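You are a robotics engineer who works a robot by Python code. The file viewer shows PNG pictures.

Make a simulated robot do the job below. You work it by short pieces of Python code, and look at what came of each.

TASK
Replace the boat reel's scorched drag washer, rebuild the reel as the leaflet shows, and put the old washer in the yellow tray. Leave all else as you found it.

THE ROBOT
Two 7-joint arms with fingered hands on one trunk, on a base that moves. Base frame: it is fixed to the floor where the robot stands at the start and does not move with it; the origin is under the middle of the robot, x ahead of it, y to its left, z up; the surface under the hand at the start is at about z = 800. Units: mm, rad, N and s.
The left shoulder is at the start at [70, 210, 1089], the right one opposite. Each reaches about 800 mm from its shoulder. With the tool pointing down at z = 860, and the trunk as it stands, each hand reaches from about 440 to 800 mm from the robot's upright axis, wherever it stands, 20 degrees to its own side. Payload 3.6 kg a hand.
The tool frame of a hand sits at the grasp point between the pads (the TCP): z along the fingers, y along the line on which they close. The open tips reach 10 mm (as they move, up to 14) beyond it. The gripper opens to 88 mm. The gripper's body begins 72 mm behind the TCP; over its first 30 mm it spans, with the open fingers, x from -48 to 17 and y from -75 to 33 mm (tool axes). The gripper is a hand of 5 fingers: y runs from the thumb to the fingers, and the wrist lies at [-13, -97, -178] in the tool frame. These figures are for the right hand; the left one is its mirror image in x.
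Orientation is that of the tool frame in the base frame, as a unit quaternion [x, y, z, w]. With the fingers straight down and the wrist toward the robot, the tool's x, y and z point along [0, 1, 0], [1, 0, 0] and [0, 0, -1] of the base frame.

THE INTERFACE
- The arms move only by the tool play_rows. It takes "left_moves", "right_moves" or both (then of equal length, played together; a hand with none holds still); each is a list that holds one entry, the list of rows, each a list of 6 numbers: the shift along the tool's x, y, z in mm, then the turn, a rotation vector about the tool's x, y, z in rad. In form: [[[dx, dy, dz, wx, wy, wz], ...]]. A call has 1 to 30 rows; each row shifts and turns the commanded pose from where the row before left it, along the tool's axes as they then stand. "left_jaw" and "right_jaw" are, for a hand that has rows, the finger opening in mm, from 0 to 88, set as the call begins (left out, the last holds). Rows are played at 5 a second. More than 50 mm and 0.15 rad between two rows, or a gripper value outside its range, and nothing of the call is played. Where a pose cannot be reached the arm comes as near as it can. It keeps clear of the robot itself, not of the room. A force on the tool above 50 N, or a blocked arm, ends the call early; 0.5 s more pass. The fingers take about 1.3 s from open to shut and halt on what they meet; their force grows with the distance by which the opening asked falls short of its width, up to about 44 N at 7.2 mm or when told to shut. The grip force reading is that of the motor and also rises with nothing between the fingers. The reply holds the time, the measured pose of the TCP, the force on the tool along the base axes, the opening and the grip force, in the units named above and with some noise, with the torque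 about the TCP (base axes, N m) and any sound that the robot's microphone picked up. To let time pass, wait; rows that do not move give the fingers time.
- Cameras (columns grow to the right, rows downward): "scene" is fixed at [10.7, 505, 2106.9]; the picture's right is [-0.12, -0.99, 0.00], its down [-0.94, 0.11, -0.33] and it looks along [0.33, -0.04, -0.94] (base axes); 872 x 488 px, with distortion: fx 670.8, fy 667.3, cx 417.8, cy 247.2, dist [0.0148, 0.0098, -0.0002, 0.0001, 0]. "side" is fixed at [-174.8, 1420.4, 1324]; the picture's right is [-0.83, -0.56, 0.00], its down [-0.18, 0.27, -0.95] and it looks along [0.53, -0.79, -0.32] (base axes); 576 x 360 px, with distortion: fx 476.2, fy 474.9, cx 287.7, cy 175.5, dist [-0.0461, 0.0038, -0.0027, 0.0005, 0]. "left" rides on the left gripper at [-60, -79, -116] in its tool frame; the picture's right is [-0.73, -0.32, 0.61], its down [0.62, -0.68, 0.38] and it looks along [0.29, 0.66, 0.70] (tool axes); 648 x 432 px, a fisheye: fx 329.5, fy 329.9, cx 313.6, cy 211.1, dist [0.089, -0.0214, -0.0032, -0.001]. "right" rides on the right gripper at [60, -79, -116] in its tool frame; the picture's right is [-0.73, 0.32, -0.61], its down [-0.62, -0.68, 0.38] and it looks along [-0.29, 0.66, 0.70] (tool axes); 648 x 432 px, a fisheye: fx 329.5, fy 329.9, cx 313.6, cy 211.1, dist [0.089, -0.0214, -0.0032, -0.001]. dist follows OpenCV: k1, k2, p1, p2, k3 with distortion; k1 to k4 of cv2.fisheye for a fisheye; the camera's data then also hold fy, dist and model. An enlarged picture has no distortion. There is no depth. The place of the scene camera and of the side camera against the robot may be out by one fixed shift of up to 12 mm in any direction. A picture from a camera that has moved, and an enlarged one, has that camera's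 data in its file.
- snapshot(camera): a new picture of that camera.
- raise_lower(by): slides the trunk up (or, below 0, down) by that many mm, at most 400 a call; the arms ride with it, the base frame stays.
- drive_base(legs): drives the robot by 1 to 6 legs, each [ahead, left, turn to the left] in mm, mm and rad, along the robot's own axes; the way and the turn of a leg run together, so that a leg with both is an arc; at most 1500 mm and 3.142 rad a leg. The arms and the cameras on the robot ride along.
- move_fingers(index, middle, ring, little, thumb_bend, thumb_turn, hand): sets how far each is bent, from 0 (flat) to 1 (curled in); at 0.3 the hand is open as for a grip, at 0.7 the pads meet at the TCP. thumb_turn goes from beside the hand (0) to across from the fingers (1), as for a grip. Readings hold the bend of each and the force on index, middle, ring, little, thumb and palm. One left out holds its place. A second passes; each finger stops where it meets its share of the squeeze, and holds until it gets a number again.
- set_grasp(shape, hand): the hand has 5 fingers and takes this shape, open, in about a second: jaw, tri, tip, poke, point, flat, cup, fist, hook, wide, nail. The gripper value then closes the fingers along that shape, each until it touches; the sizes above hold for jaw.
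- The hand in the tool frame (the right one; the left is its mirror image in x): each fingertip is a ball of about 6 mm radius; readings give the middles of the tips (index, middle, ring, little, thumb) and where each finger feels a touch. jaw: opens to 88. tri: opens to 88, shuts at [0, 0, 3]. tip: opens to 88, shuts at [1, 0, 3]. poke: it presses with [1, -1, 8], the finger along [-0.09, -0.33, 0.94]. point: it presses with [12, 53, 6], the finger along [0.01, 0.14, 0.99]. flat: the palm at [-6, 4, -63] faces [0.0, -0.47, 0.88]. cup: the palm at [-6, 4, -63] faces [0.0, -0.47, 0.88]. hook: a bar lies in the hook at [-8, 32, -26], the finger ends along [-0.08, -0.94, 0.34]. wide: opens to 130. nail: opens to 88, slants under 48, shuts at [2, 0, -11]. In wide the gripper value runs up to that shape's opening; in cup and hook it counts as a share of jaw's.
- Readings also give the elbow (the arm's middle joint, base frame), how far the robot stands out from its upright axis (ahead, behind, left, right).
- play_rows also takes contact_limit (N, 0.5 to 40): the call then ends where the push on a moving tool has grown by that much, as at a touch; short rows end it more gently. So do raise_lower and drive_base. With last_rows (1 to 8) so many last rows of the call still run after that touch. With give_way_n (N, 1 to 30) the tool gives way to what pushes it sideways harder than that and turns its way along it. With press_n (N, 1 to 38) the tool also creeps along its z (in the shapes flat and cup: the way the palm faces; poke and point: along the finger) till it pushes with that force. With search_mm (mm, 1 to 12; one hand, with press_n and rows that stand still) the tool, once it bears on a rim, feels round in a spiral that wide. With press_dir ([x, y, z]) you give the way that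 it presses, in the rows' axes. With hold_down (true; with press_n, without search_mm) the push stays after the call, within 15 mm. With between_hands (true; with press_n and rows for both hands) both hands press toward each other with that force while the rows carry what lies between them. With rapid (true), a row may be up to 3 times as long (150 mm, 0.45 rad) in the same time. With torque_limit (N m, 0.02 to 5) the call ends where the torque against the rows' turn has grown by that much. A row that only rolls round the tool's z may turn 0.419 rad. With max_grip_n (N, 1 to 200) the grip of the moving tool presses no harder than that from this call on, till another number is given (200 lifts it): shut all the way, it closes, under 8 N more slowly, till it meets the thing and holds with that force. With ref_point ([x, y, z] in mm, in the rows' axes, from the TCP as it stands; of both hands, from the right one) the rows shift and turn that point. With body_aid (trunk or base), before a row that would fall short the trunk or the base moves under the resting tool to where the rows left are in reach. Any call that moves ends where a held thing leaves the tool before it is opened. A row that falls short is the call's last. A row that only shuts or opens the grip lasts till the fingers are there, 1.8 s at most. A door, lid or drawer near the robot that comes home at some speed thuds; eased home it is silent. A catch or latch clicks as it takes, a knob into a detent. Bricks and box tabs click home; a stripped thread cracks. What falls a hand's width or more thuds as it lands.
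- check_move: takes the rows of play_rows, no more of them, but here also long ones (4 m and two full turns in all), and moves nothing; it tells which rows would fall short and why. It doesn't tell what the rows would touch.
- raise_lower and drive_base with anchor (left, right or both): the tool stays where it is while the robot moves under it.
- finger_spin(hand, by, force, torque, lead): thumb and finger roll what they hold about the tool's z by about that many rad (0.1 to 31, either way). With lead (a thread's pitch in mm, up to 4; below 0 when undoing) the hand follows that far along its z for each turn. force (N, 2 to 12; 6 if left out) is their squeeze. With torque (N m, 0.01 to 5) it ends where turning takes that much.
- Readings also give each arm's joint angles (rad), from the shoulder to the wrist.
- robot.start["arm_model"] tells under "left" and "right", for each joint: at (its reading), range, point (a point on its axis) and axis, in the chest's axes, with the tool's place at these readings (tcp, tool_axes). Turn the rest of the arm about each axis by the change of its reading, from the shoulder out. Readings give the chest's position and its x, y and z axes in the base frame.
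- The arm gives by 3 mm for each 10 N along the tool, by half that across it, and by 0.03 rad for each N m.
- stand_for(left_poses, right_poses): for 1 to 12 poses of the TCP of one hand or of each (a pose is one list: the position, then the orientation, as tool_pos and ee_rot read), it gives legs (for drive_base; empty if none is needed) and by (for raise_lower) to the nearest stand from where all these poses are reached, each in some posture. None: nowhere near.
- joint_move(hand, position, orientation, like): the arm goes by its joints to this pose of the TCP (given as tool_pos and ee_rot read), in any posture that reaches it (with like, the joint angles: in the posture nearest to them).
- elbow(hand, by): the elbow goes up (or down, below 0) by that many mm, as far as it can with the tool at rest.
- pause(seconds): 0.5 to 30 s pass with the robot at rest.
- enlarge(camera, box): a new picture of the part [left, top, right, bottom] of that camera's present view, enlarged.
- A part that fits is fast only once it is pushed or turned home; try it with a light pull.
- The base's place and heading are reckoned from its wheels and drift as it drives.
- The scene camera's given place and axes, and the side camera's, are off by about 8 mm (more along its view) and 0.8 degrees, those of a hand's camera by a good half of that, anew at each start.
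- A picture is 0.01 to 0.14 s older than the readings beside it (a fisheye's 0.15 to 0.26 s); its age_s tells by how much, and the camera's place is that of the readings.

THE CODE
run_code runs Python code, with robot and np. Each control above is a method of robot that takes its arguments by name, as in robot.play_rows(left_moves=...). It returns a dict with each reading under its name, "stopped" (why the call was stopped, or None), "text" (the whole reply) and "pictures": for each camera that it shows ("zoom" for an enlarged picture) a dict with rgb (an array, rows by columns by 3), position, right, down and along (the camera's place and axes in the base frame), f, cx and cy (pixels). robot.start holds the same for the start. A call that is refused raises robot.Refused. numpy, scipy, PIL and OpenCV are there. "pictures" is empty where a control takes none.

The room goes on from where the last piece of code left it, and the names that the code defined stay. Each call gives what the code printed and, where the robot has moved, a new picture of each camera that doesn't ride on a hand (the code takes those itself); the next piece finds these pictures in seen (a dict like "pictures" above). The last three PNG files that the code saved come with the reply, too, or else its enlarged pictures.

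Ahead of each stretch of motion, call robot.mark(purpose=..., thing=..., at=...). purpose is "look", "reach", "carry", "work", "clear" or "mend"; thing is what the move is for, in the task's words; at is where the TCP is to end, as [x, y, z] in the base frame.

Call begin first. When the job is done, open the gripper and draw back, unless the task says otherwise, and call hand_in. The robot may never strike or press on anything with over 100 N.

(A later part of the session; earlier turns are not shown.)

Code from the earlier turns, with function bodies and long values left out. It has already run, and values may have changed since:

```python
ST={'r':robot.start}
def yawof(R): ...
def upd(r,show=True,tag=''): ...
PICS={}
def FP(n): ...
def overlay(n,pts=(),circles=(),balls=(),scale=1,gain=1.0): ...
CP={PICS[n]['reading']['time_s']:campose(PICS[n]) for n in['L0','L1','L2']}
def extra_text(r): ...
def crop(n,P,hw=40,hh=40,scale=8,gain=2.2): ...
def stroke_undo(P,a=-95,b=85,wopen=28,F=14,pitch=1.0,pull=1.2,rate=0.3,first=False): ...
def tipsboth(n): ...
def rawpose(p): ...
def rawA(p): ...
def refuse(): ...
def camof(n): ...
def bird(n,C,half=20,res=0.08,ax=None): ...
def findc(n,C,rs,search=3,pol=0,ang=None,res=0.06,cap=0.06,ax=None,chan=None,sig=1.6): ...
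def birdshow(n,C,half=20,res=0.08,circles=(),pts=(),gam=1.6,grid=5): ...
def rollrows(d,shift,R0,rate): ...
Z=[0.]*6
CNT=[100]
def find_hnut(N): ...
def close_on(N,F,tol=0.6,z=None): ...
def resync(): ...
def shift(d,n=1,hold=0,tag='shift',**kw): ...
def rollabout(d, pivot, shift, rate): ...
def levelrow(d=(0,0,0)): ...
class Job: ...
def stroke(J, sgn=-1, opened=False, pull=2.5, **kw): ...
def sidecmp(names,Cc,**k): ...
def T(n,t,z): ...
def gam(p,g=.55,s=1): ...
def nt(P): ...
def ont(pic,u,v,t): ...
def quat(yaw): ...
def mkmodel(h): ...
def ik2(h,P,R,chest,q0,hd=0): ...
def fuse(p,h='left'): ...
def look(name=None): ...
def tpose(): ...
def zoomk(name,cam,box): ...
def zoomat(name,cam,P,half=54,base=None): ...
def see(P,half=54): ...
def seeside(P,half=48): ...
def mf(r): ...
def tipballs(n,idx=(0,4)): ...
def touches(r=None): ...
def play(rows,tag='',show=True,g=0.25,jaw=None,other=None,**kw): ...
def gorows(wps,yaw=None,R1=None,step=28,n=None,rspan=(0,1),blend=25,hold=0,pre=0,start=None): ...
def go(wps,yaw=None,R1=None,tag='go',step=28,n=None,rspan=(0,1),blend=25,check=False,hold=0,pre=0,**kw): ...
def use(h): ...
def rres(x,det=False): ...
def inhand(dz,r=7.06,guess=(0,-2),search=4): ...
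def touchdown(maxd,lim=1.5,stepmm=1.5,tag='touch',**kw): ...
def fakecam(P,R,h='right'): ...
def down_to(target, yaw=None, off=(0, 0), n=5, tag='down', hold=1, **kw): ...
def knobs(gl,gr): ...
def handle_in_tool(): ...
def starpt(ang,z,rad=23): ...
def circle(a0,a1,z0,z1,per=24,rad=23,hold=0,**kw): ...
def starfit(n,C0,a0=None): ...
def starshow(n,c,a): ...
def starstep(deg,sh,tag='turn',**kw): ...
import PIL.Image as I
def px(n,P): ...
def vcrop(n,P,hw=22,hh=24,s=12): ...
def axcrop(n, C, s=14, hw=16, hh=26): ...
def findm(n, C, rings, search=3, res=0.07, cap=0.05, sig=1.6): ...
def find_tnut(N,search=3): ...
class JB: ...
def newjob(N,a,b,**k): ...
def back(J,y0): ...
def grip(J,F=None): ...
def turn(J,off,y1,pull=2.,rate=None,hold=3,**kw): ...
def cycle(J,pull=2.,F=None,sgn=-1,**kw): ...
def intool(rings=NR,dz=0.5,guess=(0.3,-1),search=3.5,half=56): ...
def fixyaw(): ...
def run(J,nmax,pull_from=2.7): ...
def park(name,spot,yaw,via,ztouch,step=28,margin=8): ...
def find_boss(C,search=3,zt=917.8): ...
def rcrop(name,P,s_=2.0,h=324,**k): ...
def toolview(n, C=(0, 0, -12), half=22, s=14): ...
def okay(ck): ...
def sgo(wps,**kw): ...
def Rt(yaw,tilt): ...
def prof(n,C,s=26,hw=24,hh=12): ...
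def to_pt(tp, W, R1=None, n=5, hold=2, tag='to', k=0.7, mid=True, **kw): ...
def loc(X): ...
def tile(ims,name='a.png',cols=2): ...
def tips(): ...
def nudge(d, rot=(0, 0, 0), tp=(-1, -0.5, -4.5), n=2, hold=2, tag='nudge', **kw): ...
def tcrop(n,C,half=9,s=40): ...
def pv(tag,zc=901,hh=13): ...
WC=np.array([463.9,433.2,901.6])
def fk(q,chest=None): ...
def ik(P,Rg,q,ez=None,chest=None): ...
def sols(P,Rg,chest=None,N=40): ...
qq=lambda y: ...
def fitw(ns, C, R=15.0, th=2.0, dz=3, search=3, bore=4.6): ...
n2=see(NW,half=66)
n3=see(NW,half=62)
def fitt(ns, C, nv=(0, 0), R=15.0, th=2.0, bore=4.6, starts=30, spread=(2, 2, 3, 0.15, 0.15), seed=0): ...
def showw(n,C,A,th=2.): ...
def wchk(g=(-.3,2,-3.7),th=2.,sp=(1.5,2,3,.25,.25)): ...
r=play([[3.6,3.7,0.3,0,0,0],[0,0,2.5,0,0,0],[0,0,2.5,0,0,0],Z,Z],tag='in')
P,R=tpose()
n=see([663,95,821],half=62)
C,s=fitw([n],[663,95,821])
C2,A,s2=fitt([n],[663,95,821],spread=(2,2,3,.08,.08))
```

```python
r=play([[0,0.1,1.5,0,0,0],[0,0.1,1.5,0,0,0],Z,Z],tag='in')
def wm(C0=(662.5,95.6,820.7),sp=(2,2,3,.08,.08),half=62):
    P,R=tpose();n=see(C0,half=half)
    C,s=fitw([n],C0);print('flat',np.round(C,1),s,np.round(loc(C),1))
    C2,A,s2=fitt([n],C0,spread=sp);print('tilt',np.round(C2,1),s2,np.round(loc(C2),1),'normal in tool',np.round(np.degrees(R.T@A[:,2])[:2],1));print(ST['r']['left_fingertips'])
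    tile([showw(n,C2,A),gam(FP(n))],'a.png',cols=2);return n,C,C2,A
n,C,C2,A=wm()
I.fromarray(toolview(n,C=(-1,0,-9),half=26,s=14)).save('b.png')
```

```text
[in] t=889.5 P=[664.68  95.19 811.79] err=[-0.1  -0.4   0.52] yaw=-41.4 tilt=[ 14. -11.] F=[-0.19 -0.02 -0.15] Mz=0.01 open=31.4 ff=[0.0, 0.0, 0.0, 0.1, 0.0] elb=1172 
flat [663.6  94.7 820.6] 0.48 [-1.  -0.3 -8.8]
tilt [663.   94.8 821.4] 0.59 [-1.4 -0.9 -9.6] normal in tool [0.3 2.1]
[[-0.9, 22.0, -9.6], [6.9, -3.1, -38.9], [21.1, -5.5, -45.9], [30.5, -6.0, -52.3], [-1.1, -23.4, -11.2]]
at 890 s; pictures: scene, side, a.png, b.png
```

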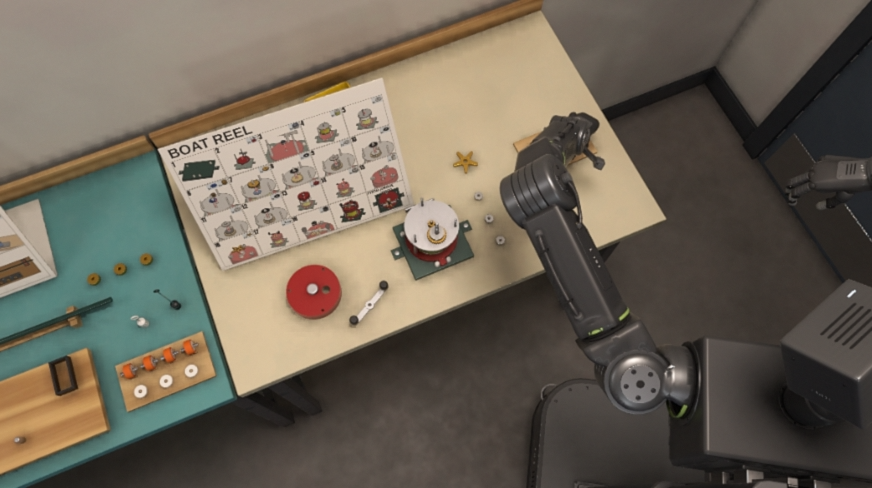

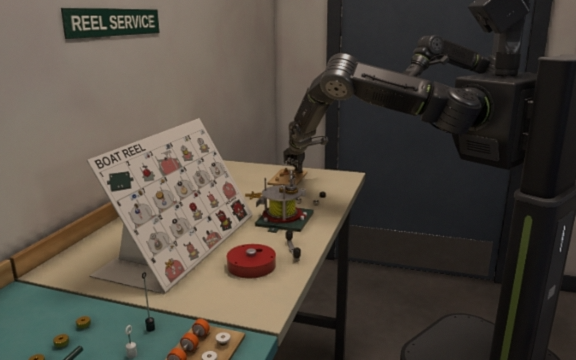

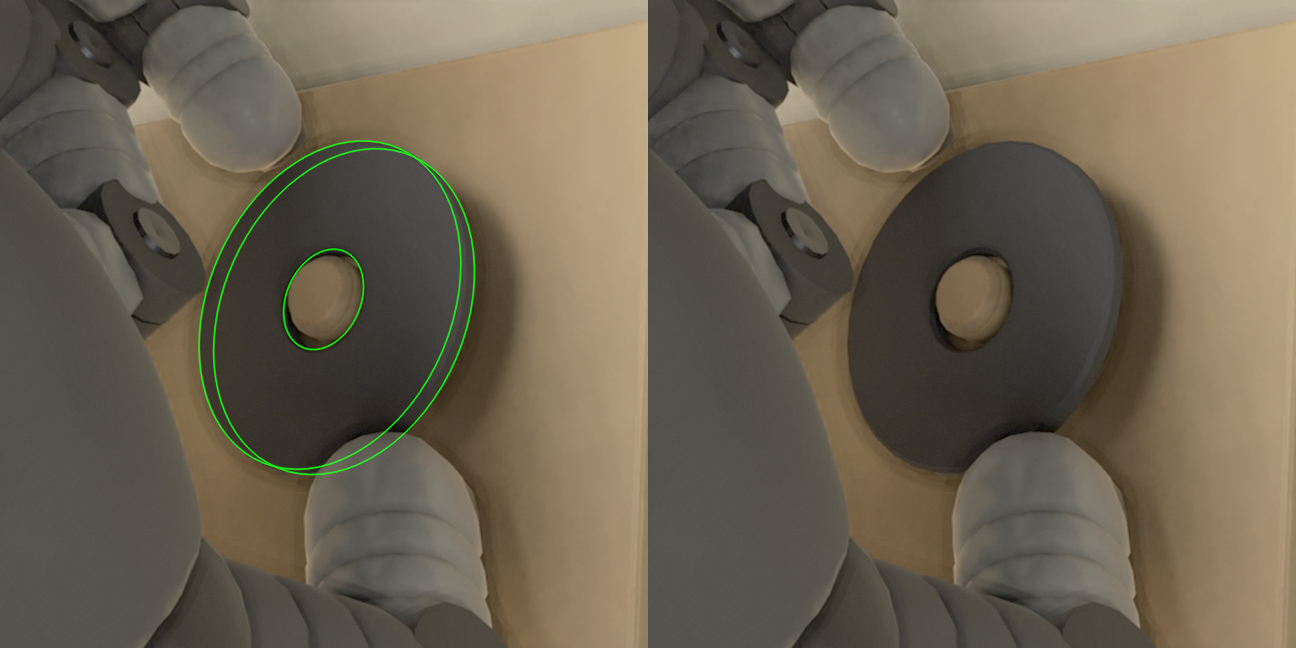

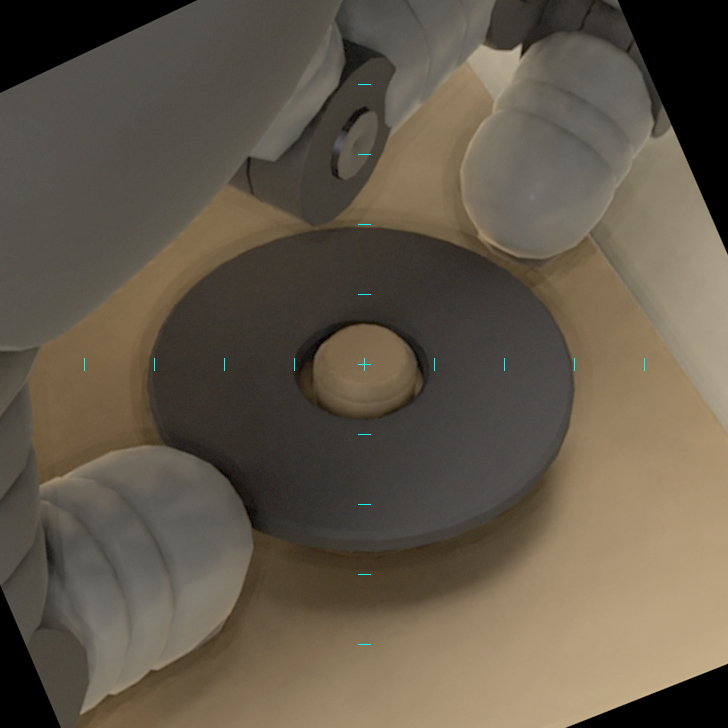

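```python
robot.mark(purpose='reach',thing='new drag washer',at=[664.6,95.2,811.8])
r=play([Z,Z,Z,Z],jaw=22,max_grip_n=5,tag='close')
print(r['text'][:1500])
n,C,C2,A=wm(sp=(2,2,3,.15,.15))
I.fromarray(toolview(n,C=(-1,0,-9),half=26,s=14)).save('b.png')
```

```text
[close] t=891.1 P=[664.43  95.35 812.3 ] err=[-0.33 -0.15  0.89] yaw=-41.3 tilt=[ 14. -12.] F=[-0.12  0.49  0.96] Mz=0.0 open=24.1 ff=[4.8, 0.0, 0.0, 0.0, 6.9] elb=1175 
time_s: 891.1
left_tool_pos: [665.0, 94.7, 810.3]
left_ee_rot: [0.911, 0.413, 0.004, 0.008]
left_contact_force: [-0.5, 1.4, 3.6]
left_mean force: [-0.12, 0.49, 0.96]
left_moment: [0.03, 0.02, 0.0]
left_opening: 24.1
left_grip_force: 4.8
left_shape: nail
left_bend: [0.71, 0.99, 1.0, 1.0, 0.5, 1.0]
left_finger forces: [4.8, 0.0, 0.0, 0.0, 6.9, 0.0]
left_fingertips: [[-1.9, 17.6, -11.7], [7.0, -3.3, -47.4], [21.6, -5.4, -52.4], [29.4, -5.5, -57.1], [-2.7, -19.7, -12.1]]
left_touch: [[-2.2, 13.3, -9.9], -, -, -, [-1.5, -15.0, -7.9]]
left_joint angles: [-1.15, 2.51, 0.447, 1.454, 2.424, -0.171, -0.318]
left_elbow: [402.7, 284.9, 1175.3]
right_tool_pos: [386.4, -185.3, 1050.4]
right_ee_rot: [0.217, 0.976, 0.002, 0.0]
right_contact_force: [0.2, 0.5, -0.1]
right_mean force: [0.07, -0.06, -0.02]
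right_moment: [-0.01, 0.01, 0.01]
right_opening: 31.0
right_grip_force: 0.0
right_shape: tri
right_bend: [0.56, 0.55, 0.95, 0.96, 0.56, 1.0]
right_finger forces: [0.0, 0.0, 0.0, 0.0, 0.0, 0.1]
right_fingertips: [[7.6, 21.9, 2.7], [-7.5, 22.9, 2.9], [-21.3, -6.4, -46.7], [-31.6, -7.3, -51.9], [-0.2, -23.2, 3.2]]
right_joint angles: [1.719, 0.866, -1.29, 2.011, 1.958, -1.243, -0.195]
right_elbow: [168.6, -484.4, 1134.5]
left joints allow a turn about the tool's z of: [0.0, 0.0]
trunk travel left (down, up): [-630.0, 310.0]
robot x, y, heading: [0.8, -0.5, -0.255]
stands out: [666.0, 267.0, 455.0, 494.0]
chest position: [3.5, -0.2, 1093.9]
chest axes: [[0.9664, -0.2568, -0.0025], [0.2568, 0.9665,
flat [667.8  92.  817.7] 0.33 [-0.3  4.9 -5.3]
tilt [662.   93.8 822. ] 0.55 [-2.8 -0.6 -9.8] normal in tool [ 3.7 -7.2]
[[-1.9, 17.6, -11.7], [7.0, -3.3, -47.4], [21.6, -5.4, -52.4], [29.4, -5.5, -57.1], [-2.7, -19.7, -12.1]]
at 891 s; pictures: scene, side, a.png, b.png
```

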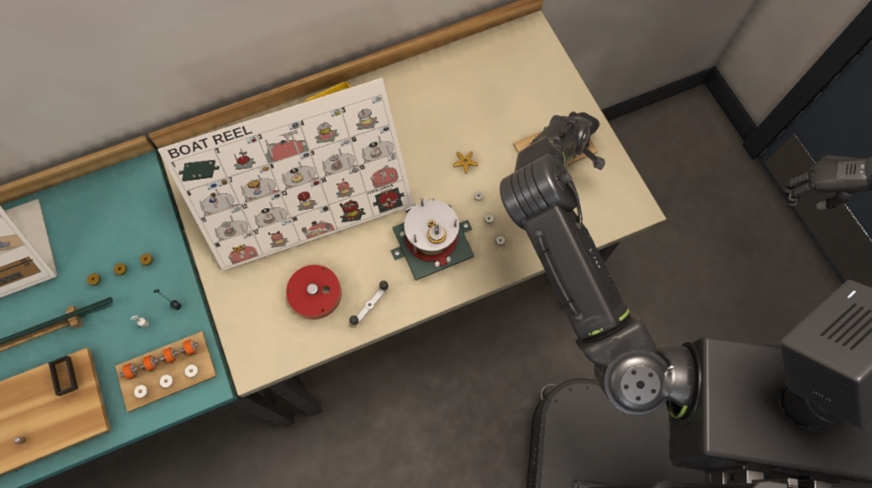

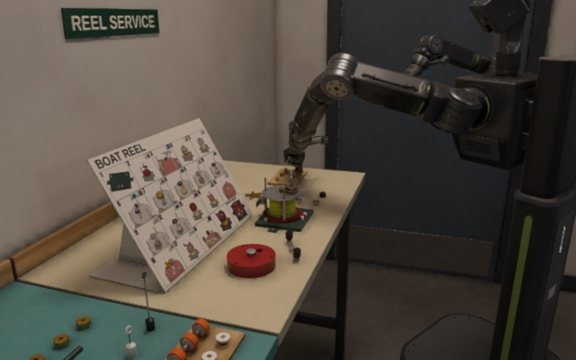

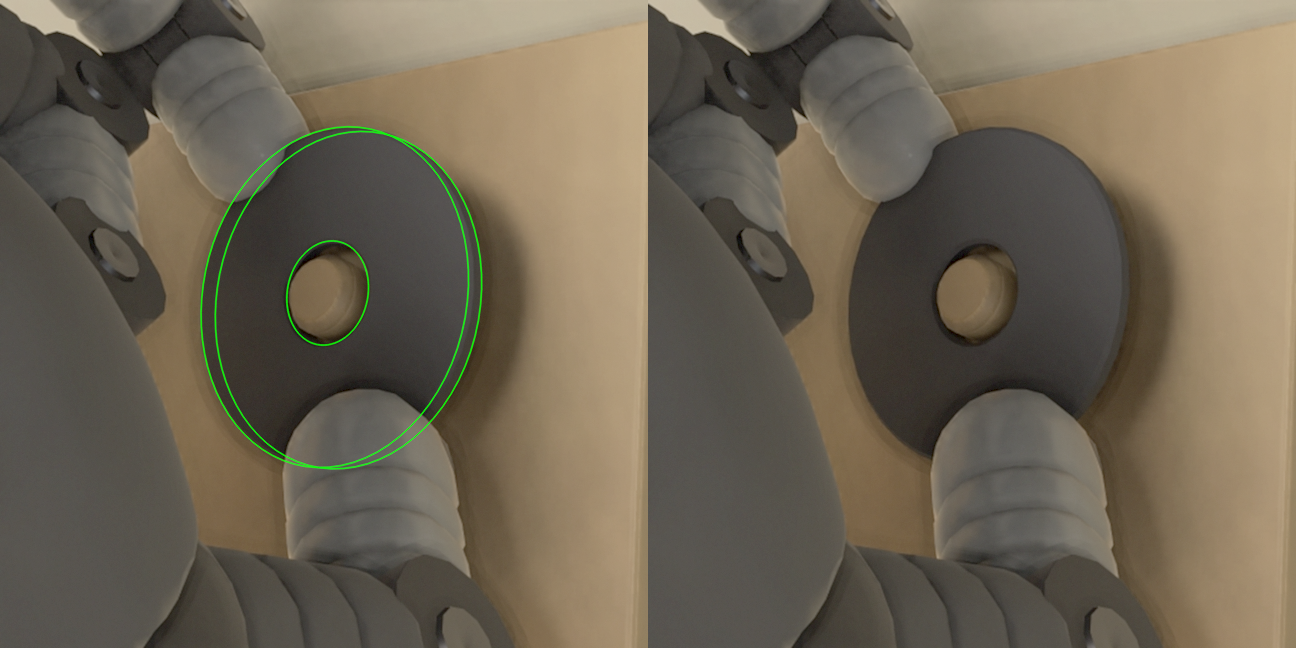

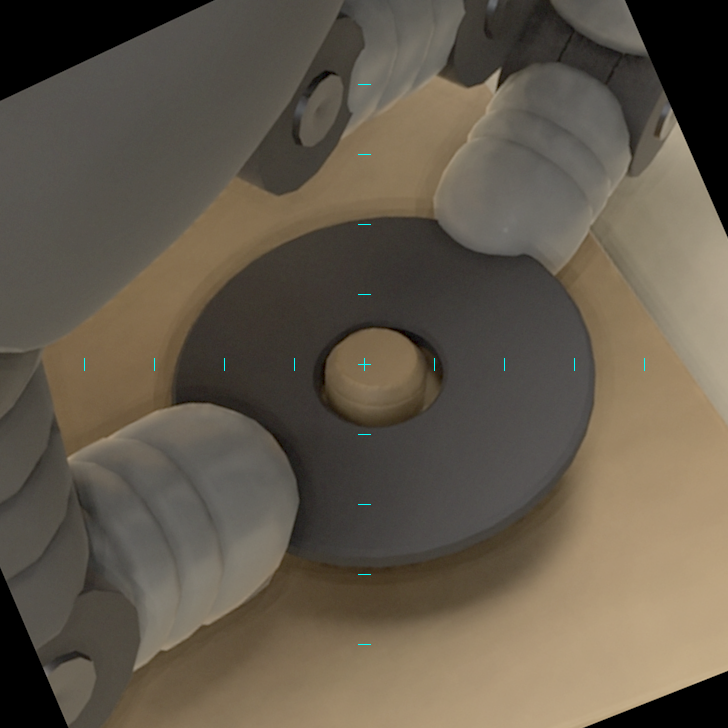

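```python
robot.mark(purpose='carry',thing='new drag washer',at=[664.5,95.3,822])
r=play([[0,0,-2,0,0,0],[0,0,-3,0,0,0],[0,0,-4,0,0,0],Z,Z,Z],tag='lift')
print(r['left_touch'],r['left_fingertips'],r['left_grip_force'])
P,R=tpose()
n,C,C2,A=wm(P+R@np.array([-2.5,-.6,-9.5]),sp=(2,2,3,.25,.25))
I.fromarray(toolview(n,C=(-1,0,-9),half=26,s=14)).save('b.png')
```

```text
[lift] t=892.4 P=[664.66  95.51 820.63] err=[ 0.11 -0.05  0.  ] yaw=-41.3 tilt=[ 13. -11.] F=[ 0.03 -0.25 -0.1 ] Mz=-0.03 open=23.6 ff=[3.8, 0.0, 0.0, 0.0, 7.4] elb=1178 
[[-2.0, 12.7, -9.6], None, None, None, [-1.4, -14.6, -7.7]] [[-1.9, 17.6, -11.7], [6.5, -1.7, -48.6], [20.7, -3.4, -54.2], [31.3, -5.0, -57.7], [-2.7, -19.7, -12.1]] 5.1
flat [667.5  92.5 825.5] 0.38 [-0.4  4.2 -4.8]
tilt [663.1  94.  828.8] 0.66 [-2.2 -0.1 -8.1] normal in tool [ 2.7 -6.6]
[[-1.9, 17.6, -11.7], [6.5, -1.7, -48.6], [20.7, -3.4, -54.2], [31.3, -5.0, -57.7], [-2.7, -19.7, -12.1]]
at 892 s; pictures: scene, side, a.png, b.png
```

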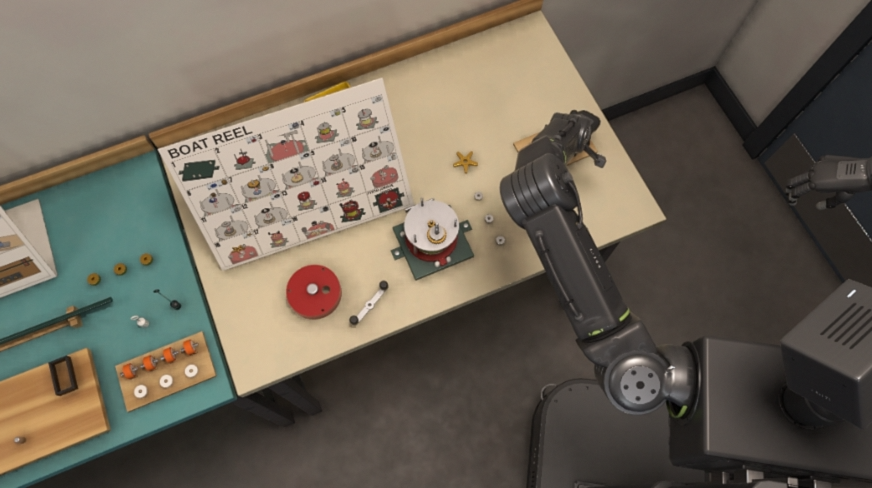

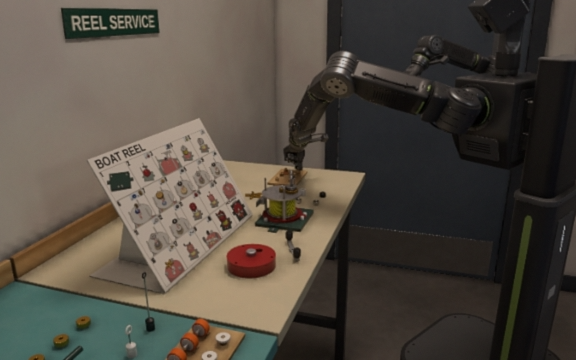

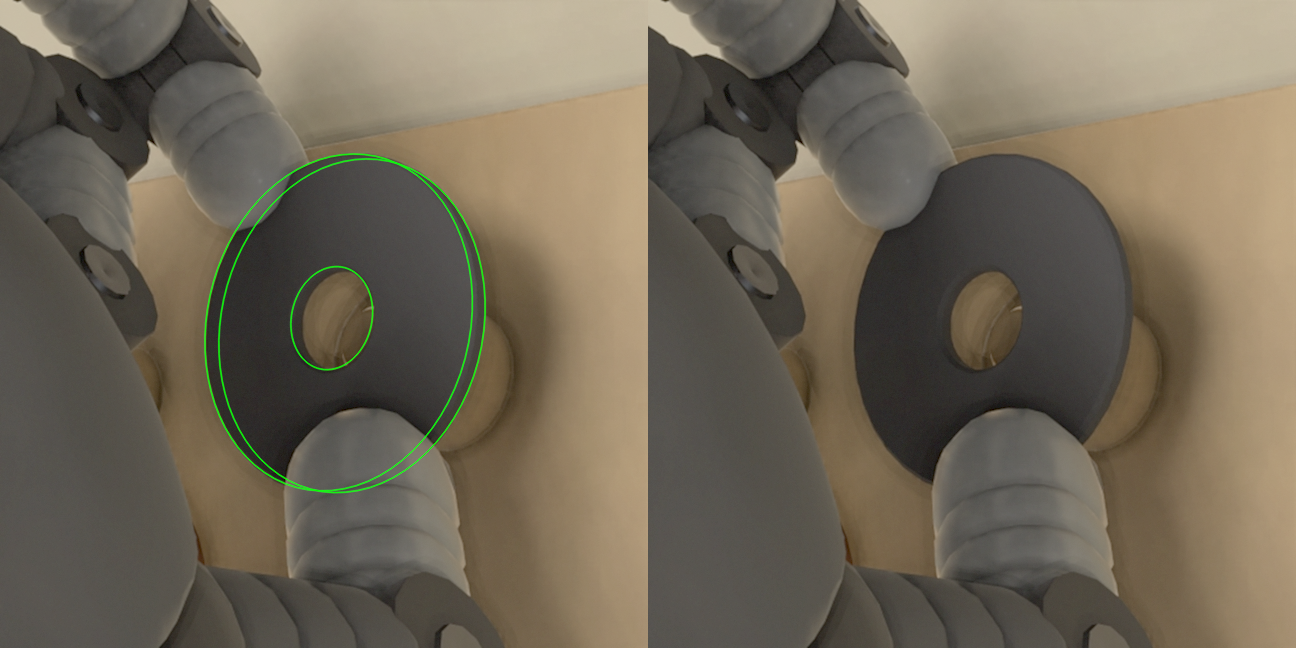

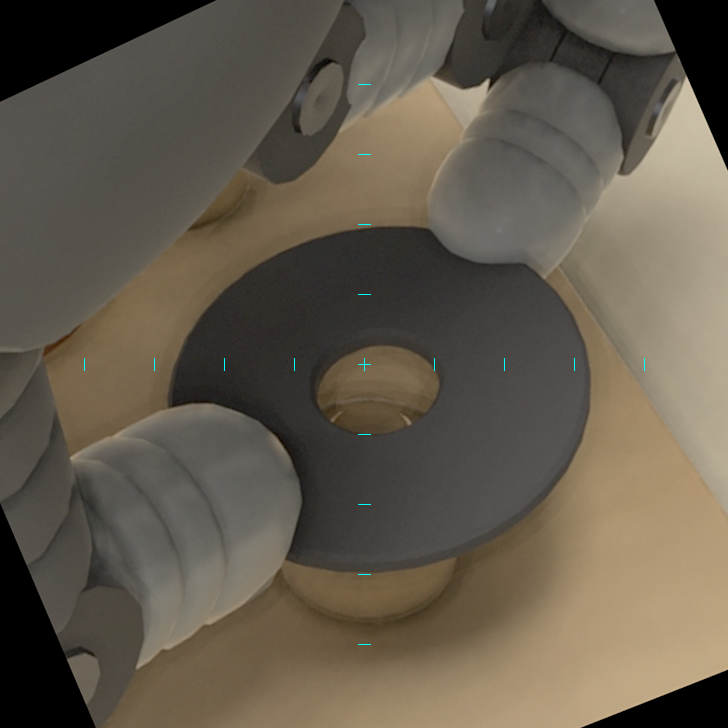

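```python
print(WC)
for wps,yaw in [([[662,98,840],[640,130,900]],-41.3),([[662,98,840],[630,140,910]],-30),([[662,98,840],[620,150,930]],-20)]:
    print(go(wps,yaw=yaw,check=True,step=12))
```

```text
[463.9 433.2 901.6]
every row is in reach
every row is in reach
every row is in reach
at 892 s; pictures: scene, side
```

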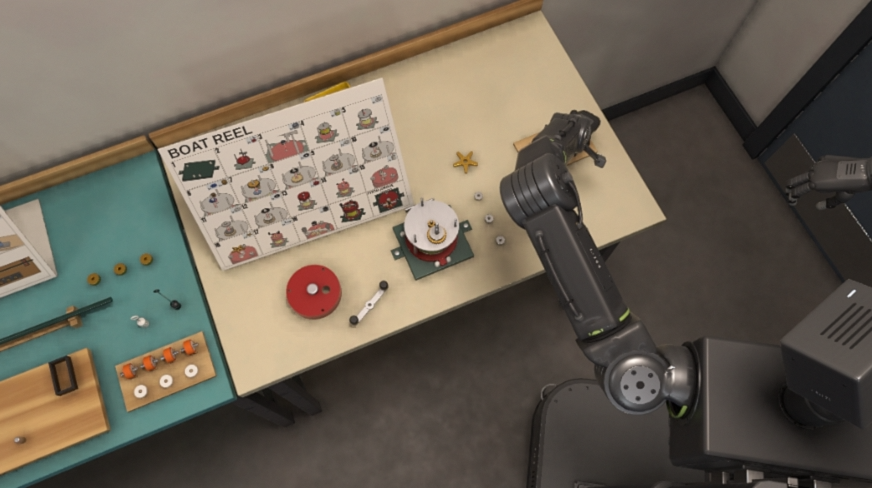

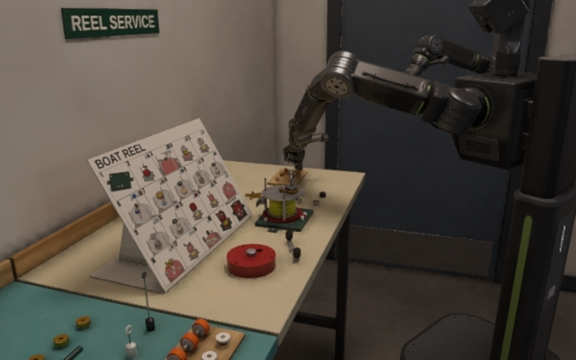

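```python
robot.mark(purpose='carry',thing='new drag washer',at=[645,120,865])
r=sgo([[663,97,838],[645,120,865]],yaw=-30,step=10,hold=1,blend=10,rspan=(0.2,1))
print(r['left_touch'],r['left_fingertips'],r['left_grip_force'],r['left_joint angles'])
P,R=tpose()
n,C,C2,A=wm(P+R@np.array([-2.2,-.1,-8.1]),sp=(1.5,1.5,2,.25,.25))
```

```text
[go] t=894.6 P=[644.93 118.79 864.45] err=[-0.07 -1.21 -0.55] yaw=-30.2 tilt=[-2.  1.] F=[ 0.3 -0.1  0.2] Mz=0.0 open=23.6 ff=[3.7, 0.0, 0.0, 0.1, 8.2] elb=1238 
[[-2.2, 12.6, -9.9], None, None, None, [-2.1, -15.2, -6.8]] [[-1.9, 17.6, -11.7], [6.5, -1.7, -48.6], [20.7, -3.4, -54.2], [31.3, -5.0, -57.7], [-2.7, -19.7, -12.1]] 4.9 [-0.88, 2.56, 0.23, 1.66, 1.939, -0.138, 0.433]
flat [646.9 116.4 870.2] 0.48 [-1.   2.9 -5.8]
tilt [643.4 116.9 872.8] 0.8 [-2.3 -0.4 -8.4] normal in tool [ 2.8 -7. ]
[[-1.9, 17.6, -11.7], [6.5, -1.7, -48.6], [20.7, -3.4, -54.2], [31.3, -5.0, -57.7], [-2.7, -19.7, -12.1]]
at 895 s; pictures: scene, side, a.png
```

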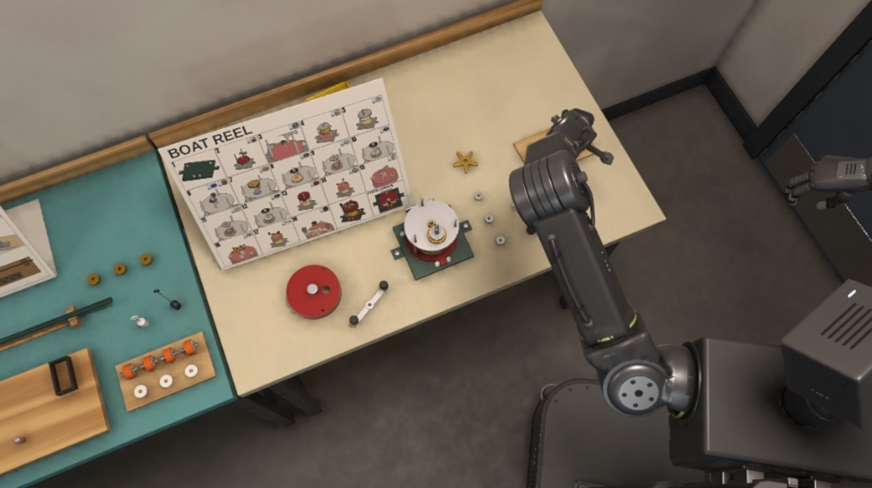

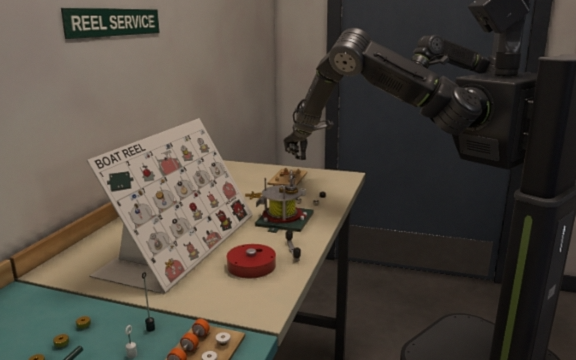

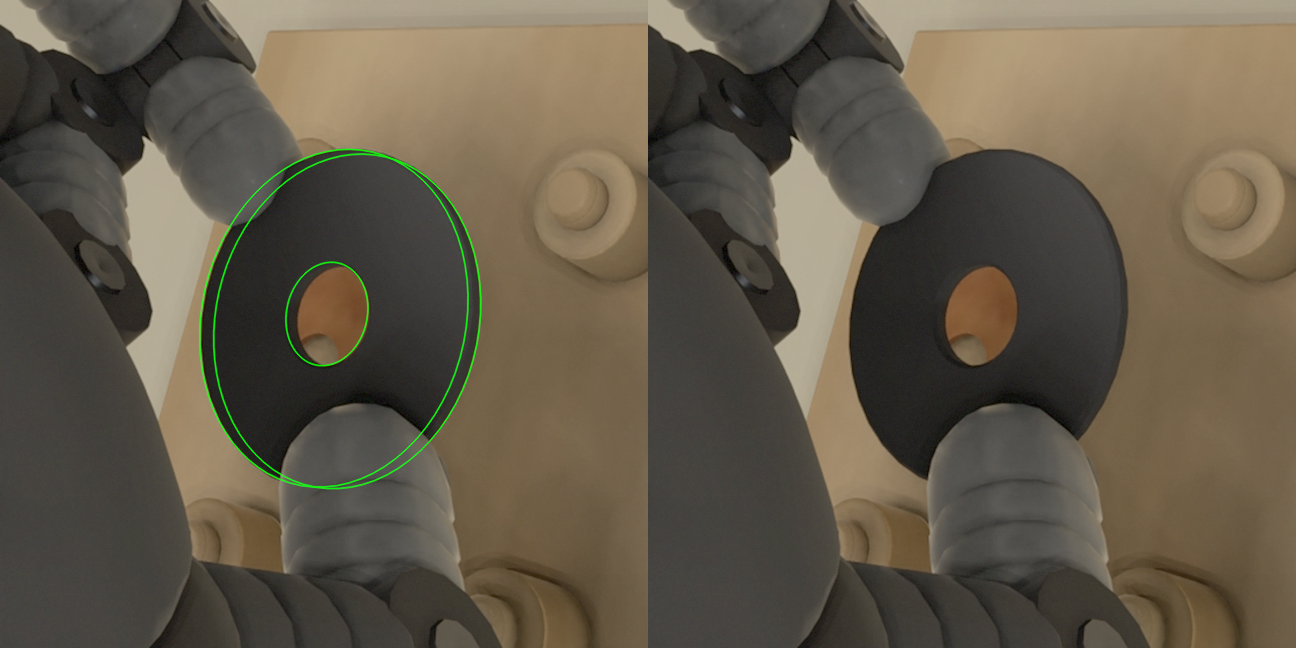

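```python
robot.mark(purpose='carry',thing='new drag washer',at=[594,278,865])
r=upd(robot.drive_base(legs=[[0,0,0.255]]),tag='turn')
resync();P,R=tpose();print(P,np.degrees(yawof(R)),r['robot x, y, heading'],r['left_finger forces'],r['left_opening'],r['stopped'])
print(r['left_joint angles'])
for yaw in (-15,0,10,20):
    print(yaw,go([[560,335,930],[500,405,965],[465,433.5,960]],yaw=yaw,check=True,step=18))
```

```text
[turn] t=896.0 stop=None pos=[593.3 279.1 863.9] yaw=-15.7 zax=[   -2.8      0.39 -1000.  ] F=[0.1, -0.1, 0.1] M=[0.01, 0.02, -0.02] open=23.6 grip=4.8 ff=[3.7, 0.0, 0.0, 0.0, 8.2, 0.0]
[593.42 278.19 865.18] -15.645398980908373 [-1.8, -1.2, -0.004] [3.7, 0.0, 0.0, 0.0, 8.2, 0.0] 23.6 None
[-0.88, 2.56, 0.23, 1.66, 1.941, -0.138, 0.433]
-15 every row is in reach
0 every row is in reach
10 every row is in reach
20 every row is in reach
at 896 s; pictures: scene, side
```

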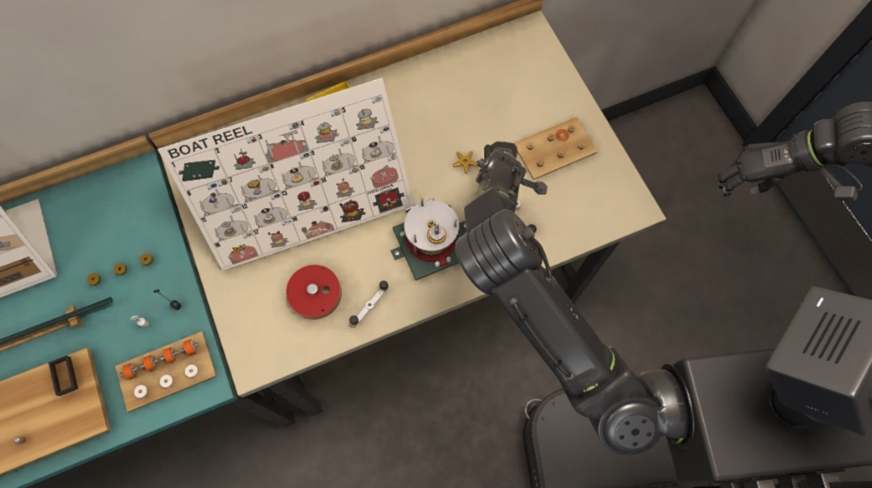

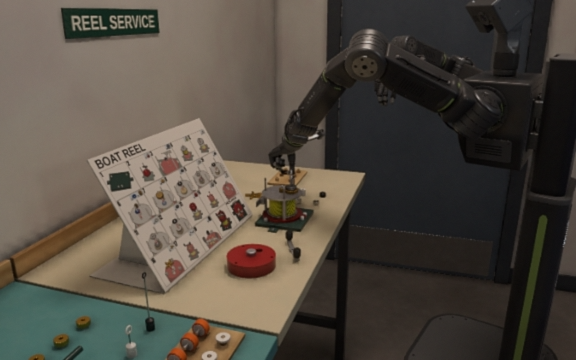

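```python
robot.mark(purpose='carry',thing='new drag washer',at=[464.3,435.9,952])
r=sgo([[560,335,925],[495,410,962],[464.3,435.9,962],[464.3,435.9,952]],yaw=10,step=16,hold=2,blend=15)
print(r['left_touch'],r['left_joint angles'])
P,R=tpose()
n,C,C2,A=wm(P+R@np.array([-2.3,-.4,-8.4]),sp=(1.5,1.5,2,.25,.25))
CNT[0]+=1;rn='R%d'%CNT[0];zoomat(rn,'right',[464.3,433.6,945],half=54)
n2=see([464.3,433.6,940],half=70)
tile([gam(FP(n2)),gam(FP(rn))],'b.png',cols=2)
```

```text
[go] t=900.7 P=[463.94 435.13 951.46] err=[-0.36 -0.77 -0.54] yaw=9.9 tilt=[-1. -1.] F=[-0.04  0.16 -0.1 ] Mz=0.02 open=23.5 ff=[3.8, 0.0, 0.0, 0.0, 9.3] elb=1233 
[[-2.1, 13.4, -10.3], None, None, None, [-2.0, -16.2, -7.0]] [0.026, 2.066, -0.271, 2.012, 1.473, -0.632, 0.778]
flat [466.9 434.7 957.2] 0.45 [-0.9  2.9 -5.8]
tilt [464.  432.9 959.7] 0.8 [-2.2 -0.3 -8.2] normal in tool [ 3.1 -7.1]
[[-1.9, 17.6, -11.7], [6.5, -1.7, -48.6], [20.7, -3.4, -54.2], [31.3, -5.0, -57.7], [-2.7, -19.7, -12.1]]
at 901 s; pictures: scene, side, a.png, b.png
```

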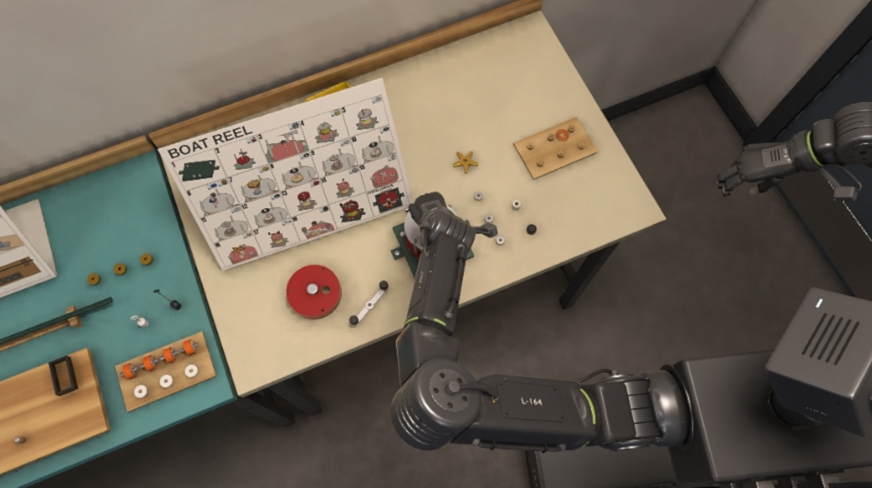

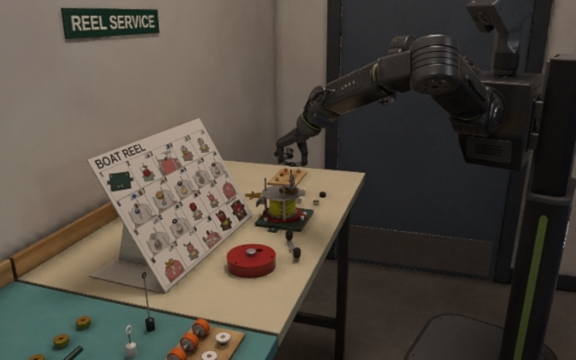

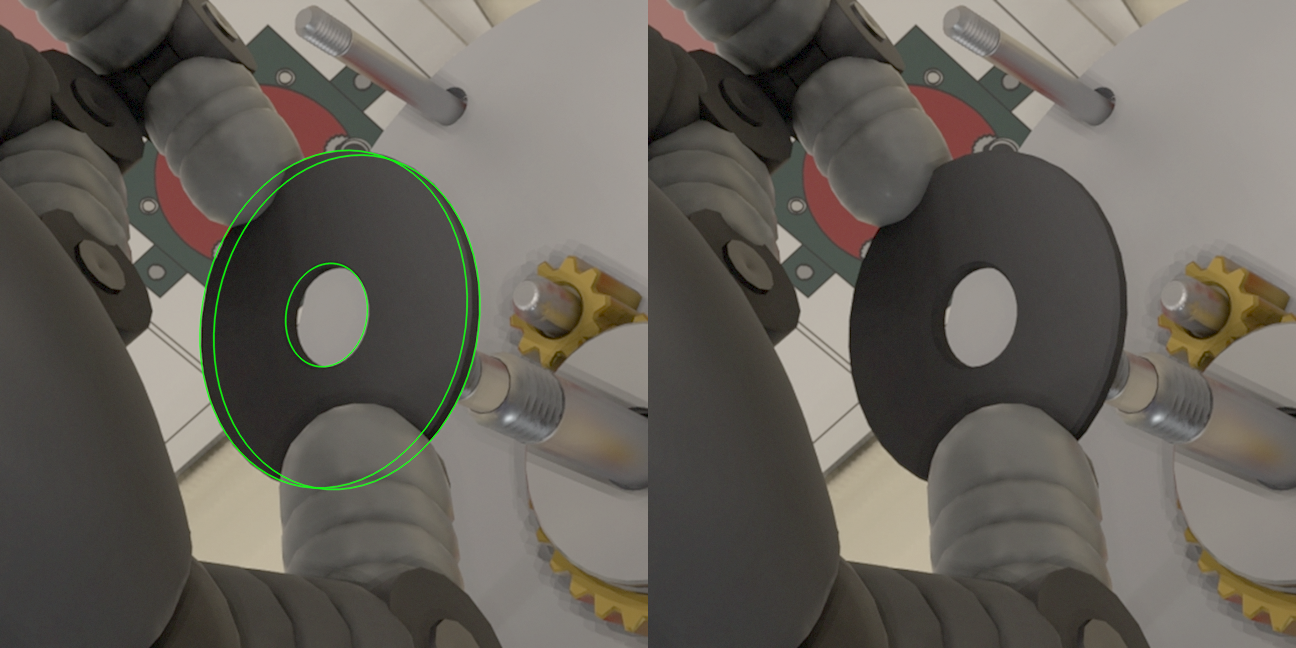

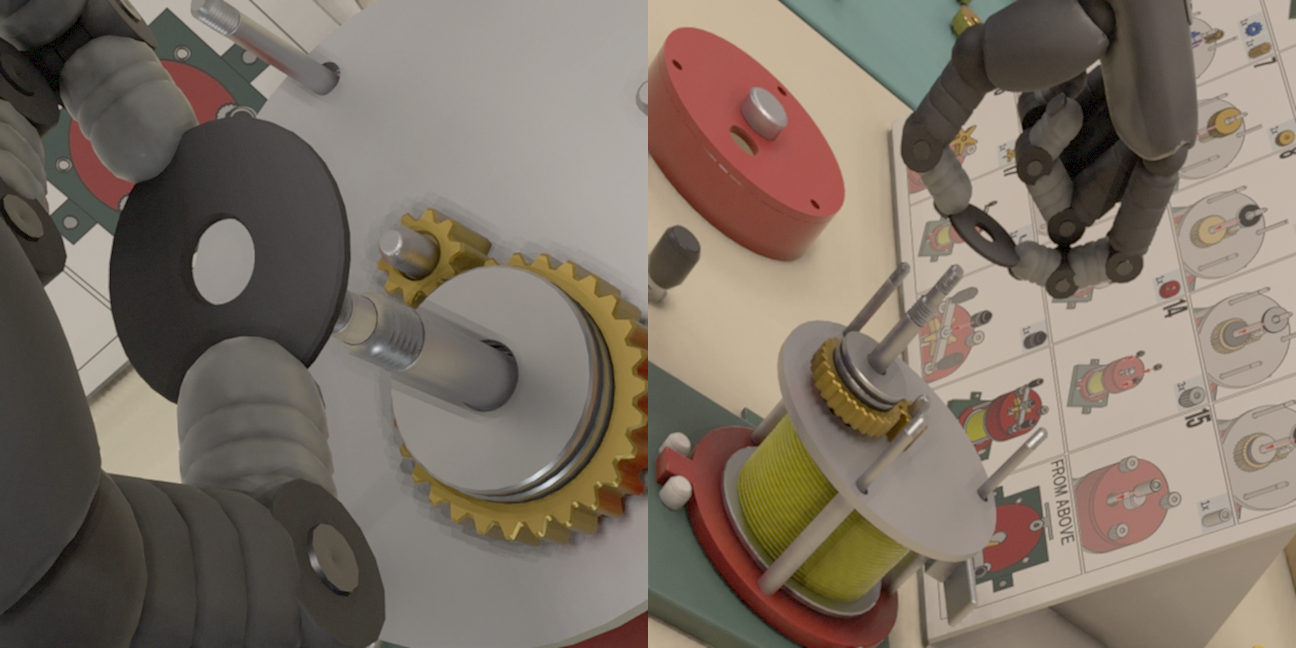

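```python
S,s=fitw([n2],[464.3,433.6,900.3],th=1.2,dz=3,search=5);print('steel washer',S,s)
def shaftov(n,xy,extra=(),z0=900.3):
    cs=[([*xy,z0],4),([*xy,z0+22],4),([*xy,z0+30.7],4),([*xy,z0+37],3),([*xy,z0+45.2],3),([*xy,z0],15)]+list(extra)
    return gam(overlay(n,circles=cs))
ex=[(C2,15,A),(C2,4.6,A)]
a=shaftov(n2,S[:2],ex,z0=S[2]);b=shaftov(rn,S[:2],ex,z0=S[2])
tile([a,b],'a.png',cols=2)
I.fromarray(prof(rn,[*S[:2],945],s=18,hw=28,hh=24)).save('b.png')
I.fromarray(prof(n2,[*S[:2],930],s=14,hw=28,hh=36)).save('c.png')
```

```text
steel washer [465.65 434.09 898.99] 0.64
at 901 s; pictures: a.png, b.png, c.png
```

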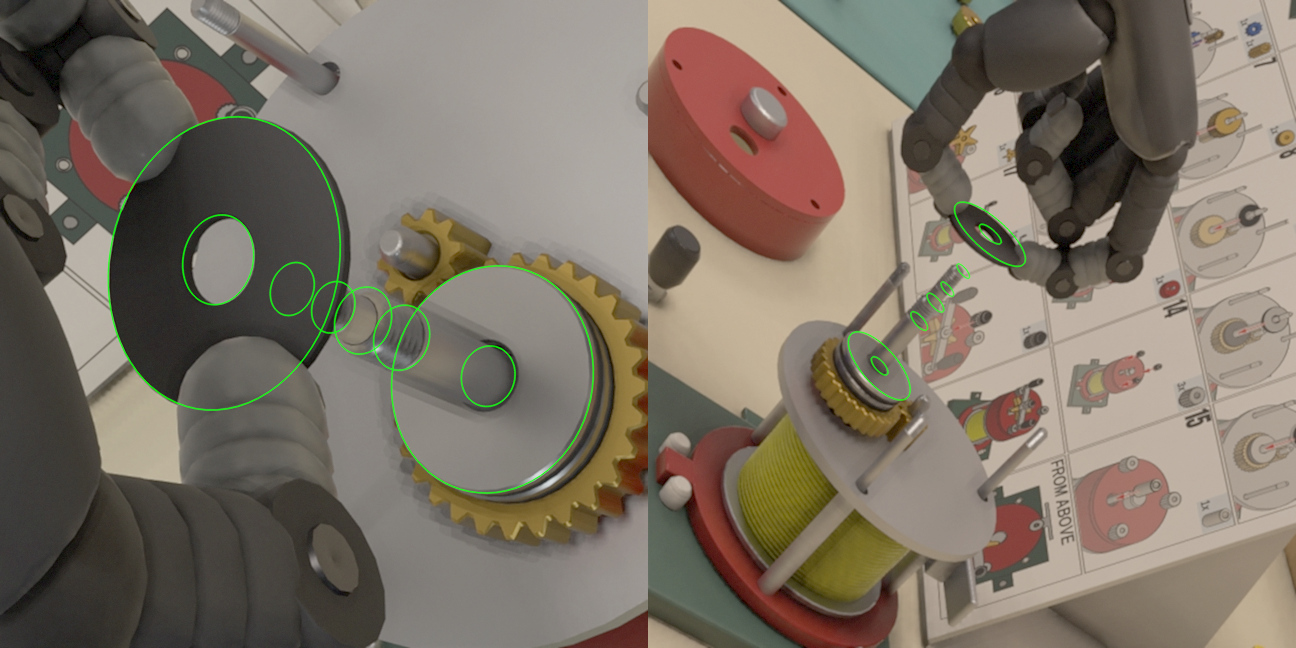

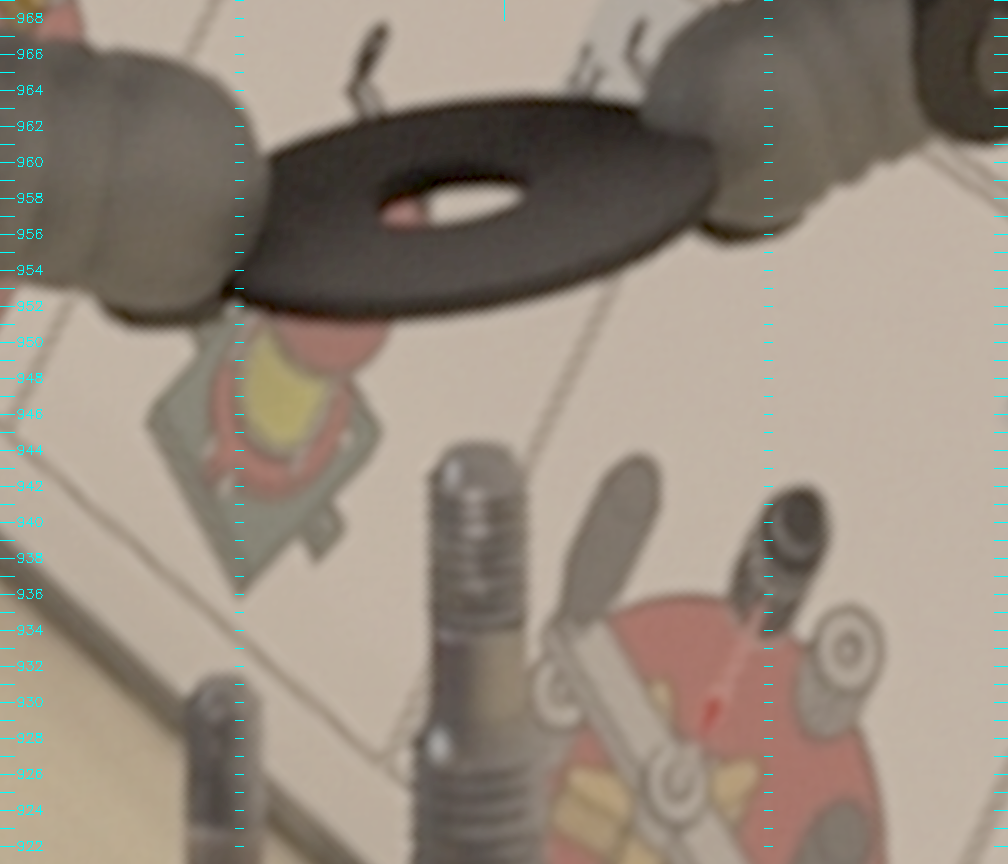

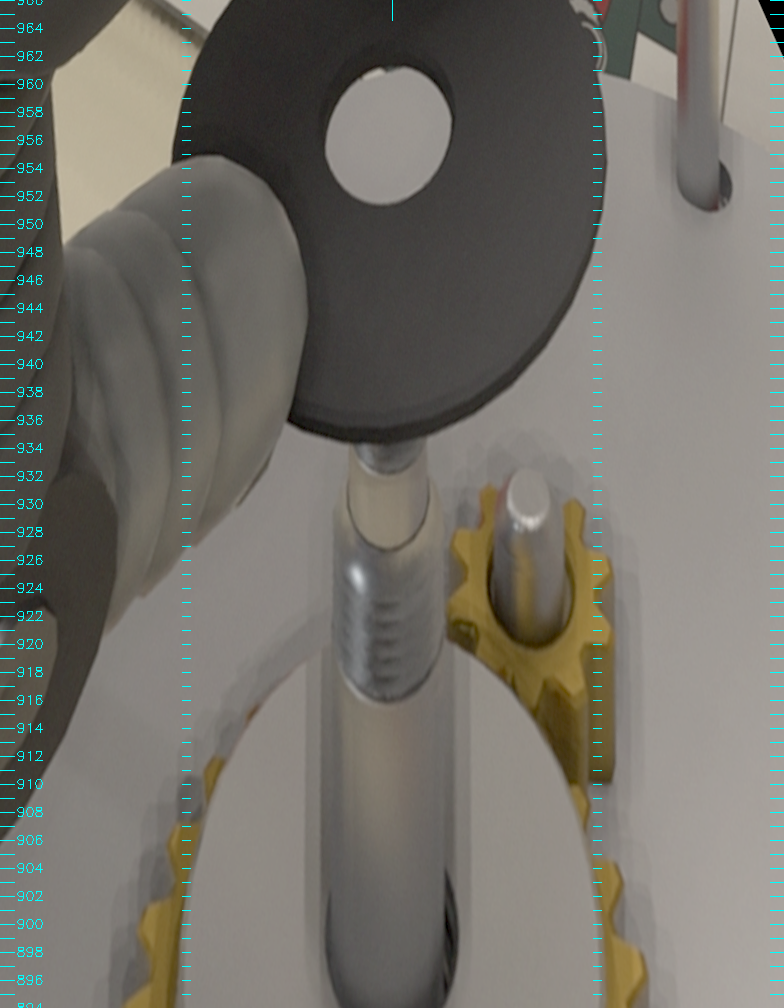

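```python
robot.mark(purpose='carry',thing='new drag washer',at=[465.5,436.6,900])
def two(zc,S=(465.5,434.4),hh=16):
    CNT[0]+=1;rn='R%d'%CNT[0];zoomat(rn,'right',[*S,zc],half=54)
    n=see([*S,zc],half=66)
    a=prof(rn,[*S,zc],s=18,hw=22,hh=20);b=prof(n,[*S,zc],s=18,hw=22,hh=20)
    I.fromarray(np.hstack([a,b])).save('a.png');return n,rn
r=nudge([1.5,1.5,-10],n=4,tp=(-2.2,-.3,-7.2))
n,rn=two(943)
```

```text
[nudge] t=902.0 P=[465.45 437.91 941.33] err=[-0.26  0.7  -0.54] yaw=9.9 tilt=[-0.  0.] F=[ 0.13 -0.08 -0.37] Mz=-0.01 open=23.5 ff=[3.7, 0.1, 0.1, 0.0, 9.4] elb=1229
at 902 s; pictures: scene, side, a.png
```

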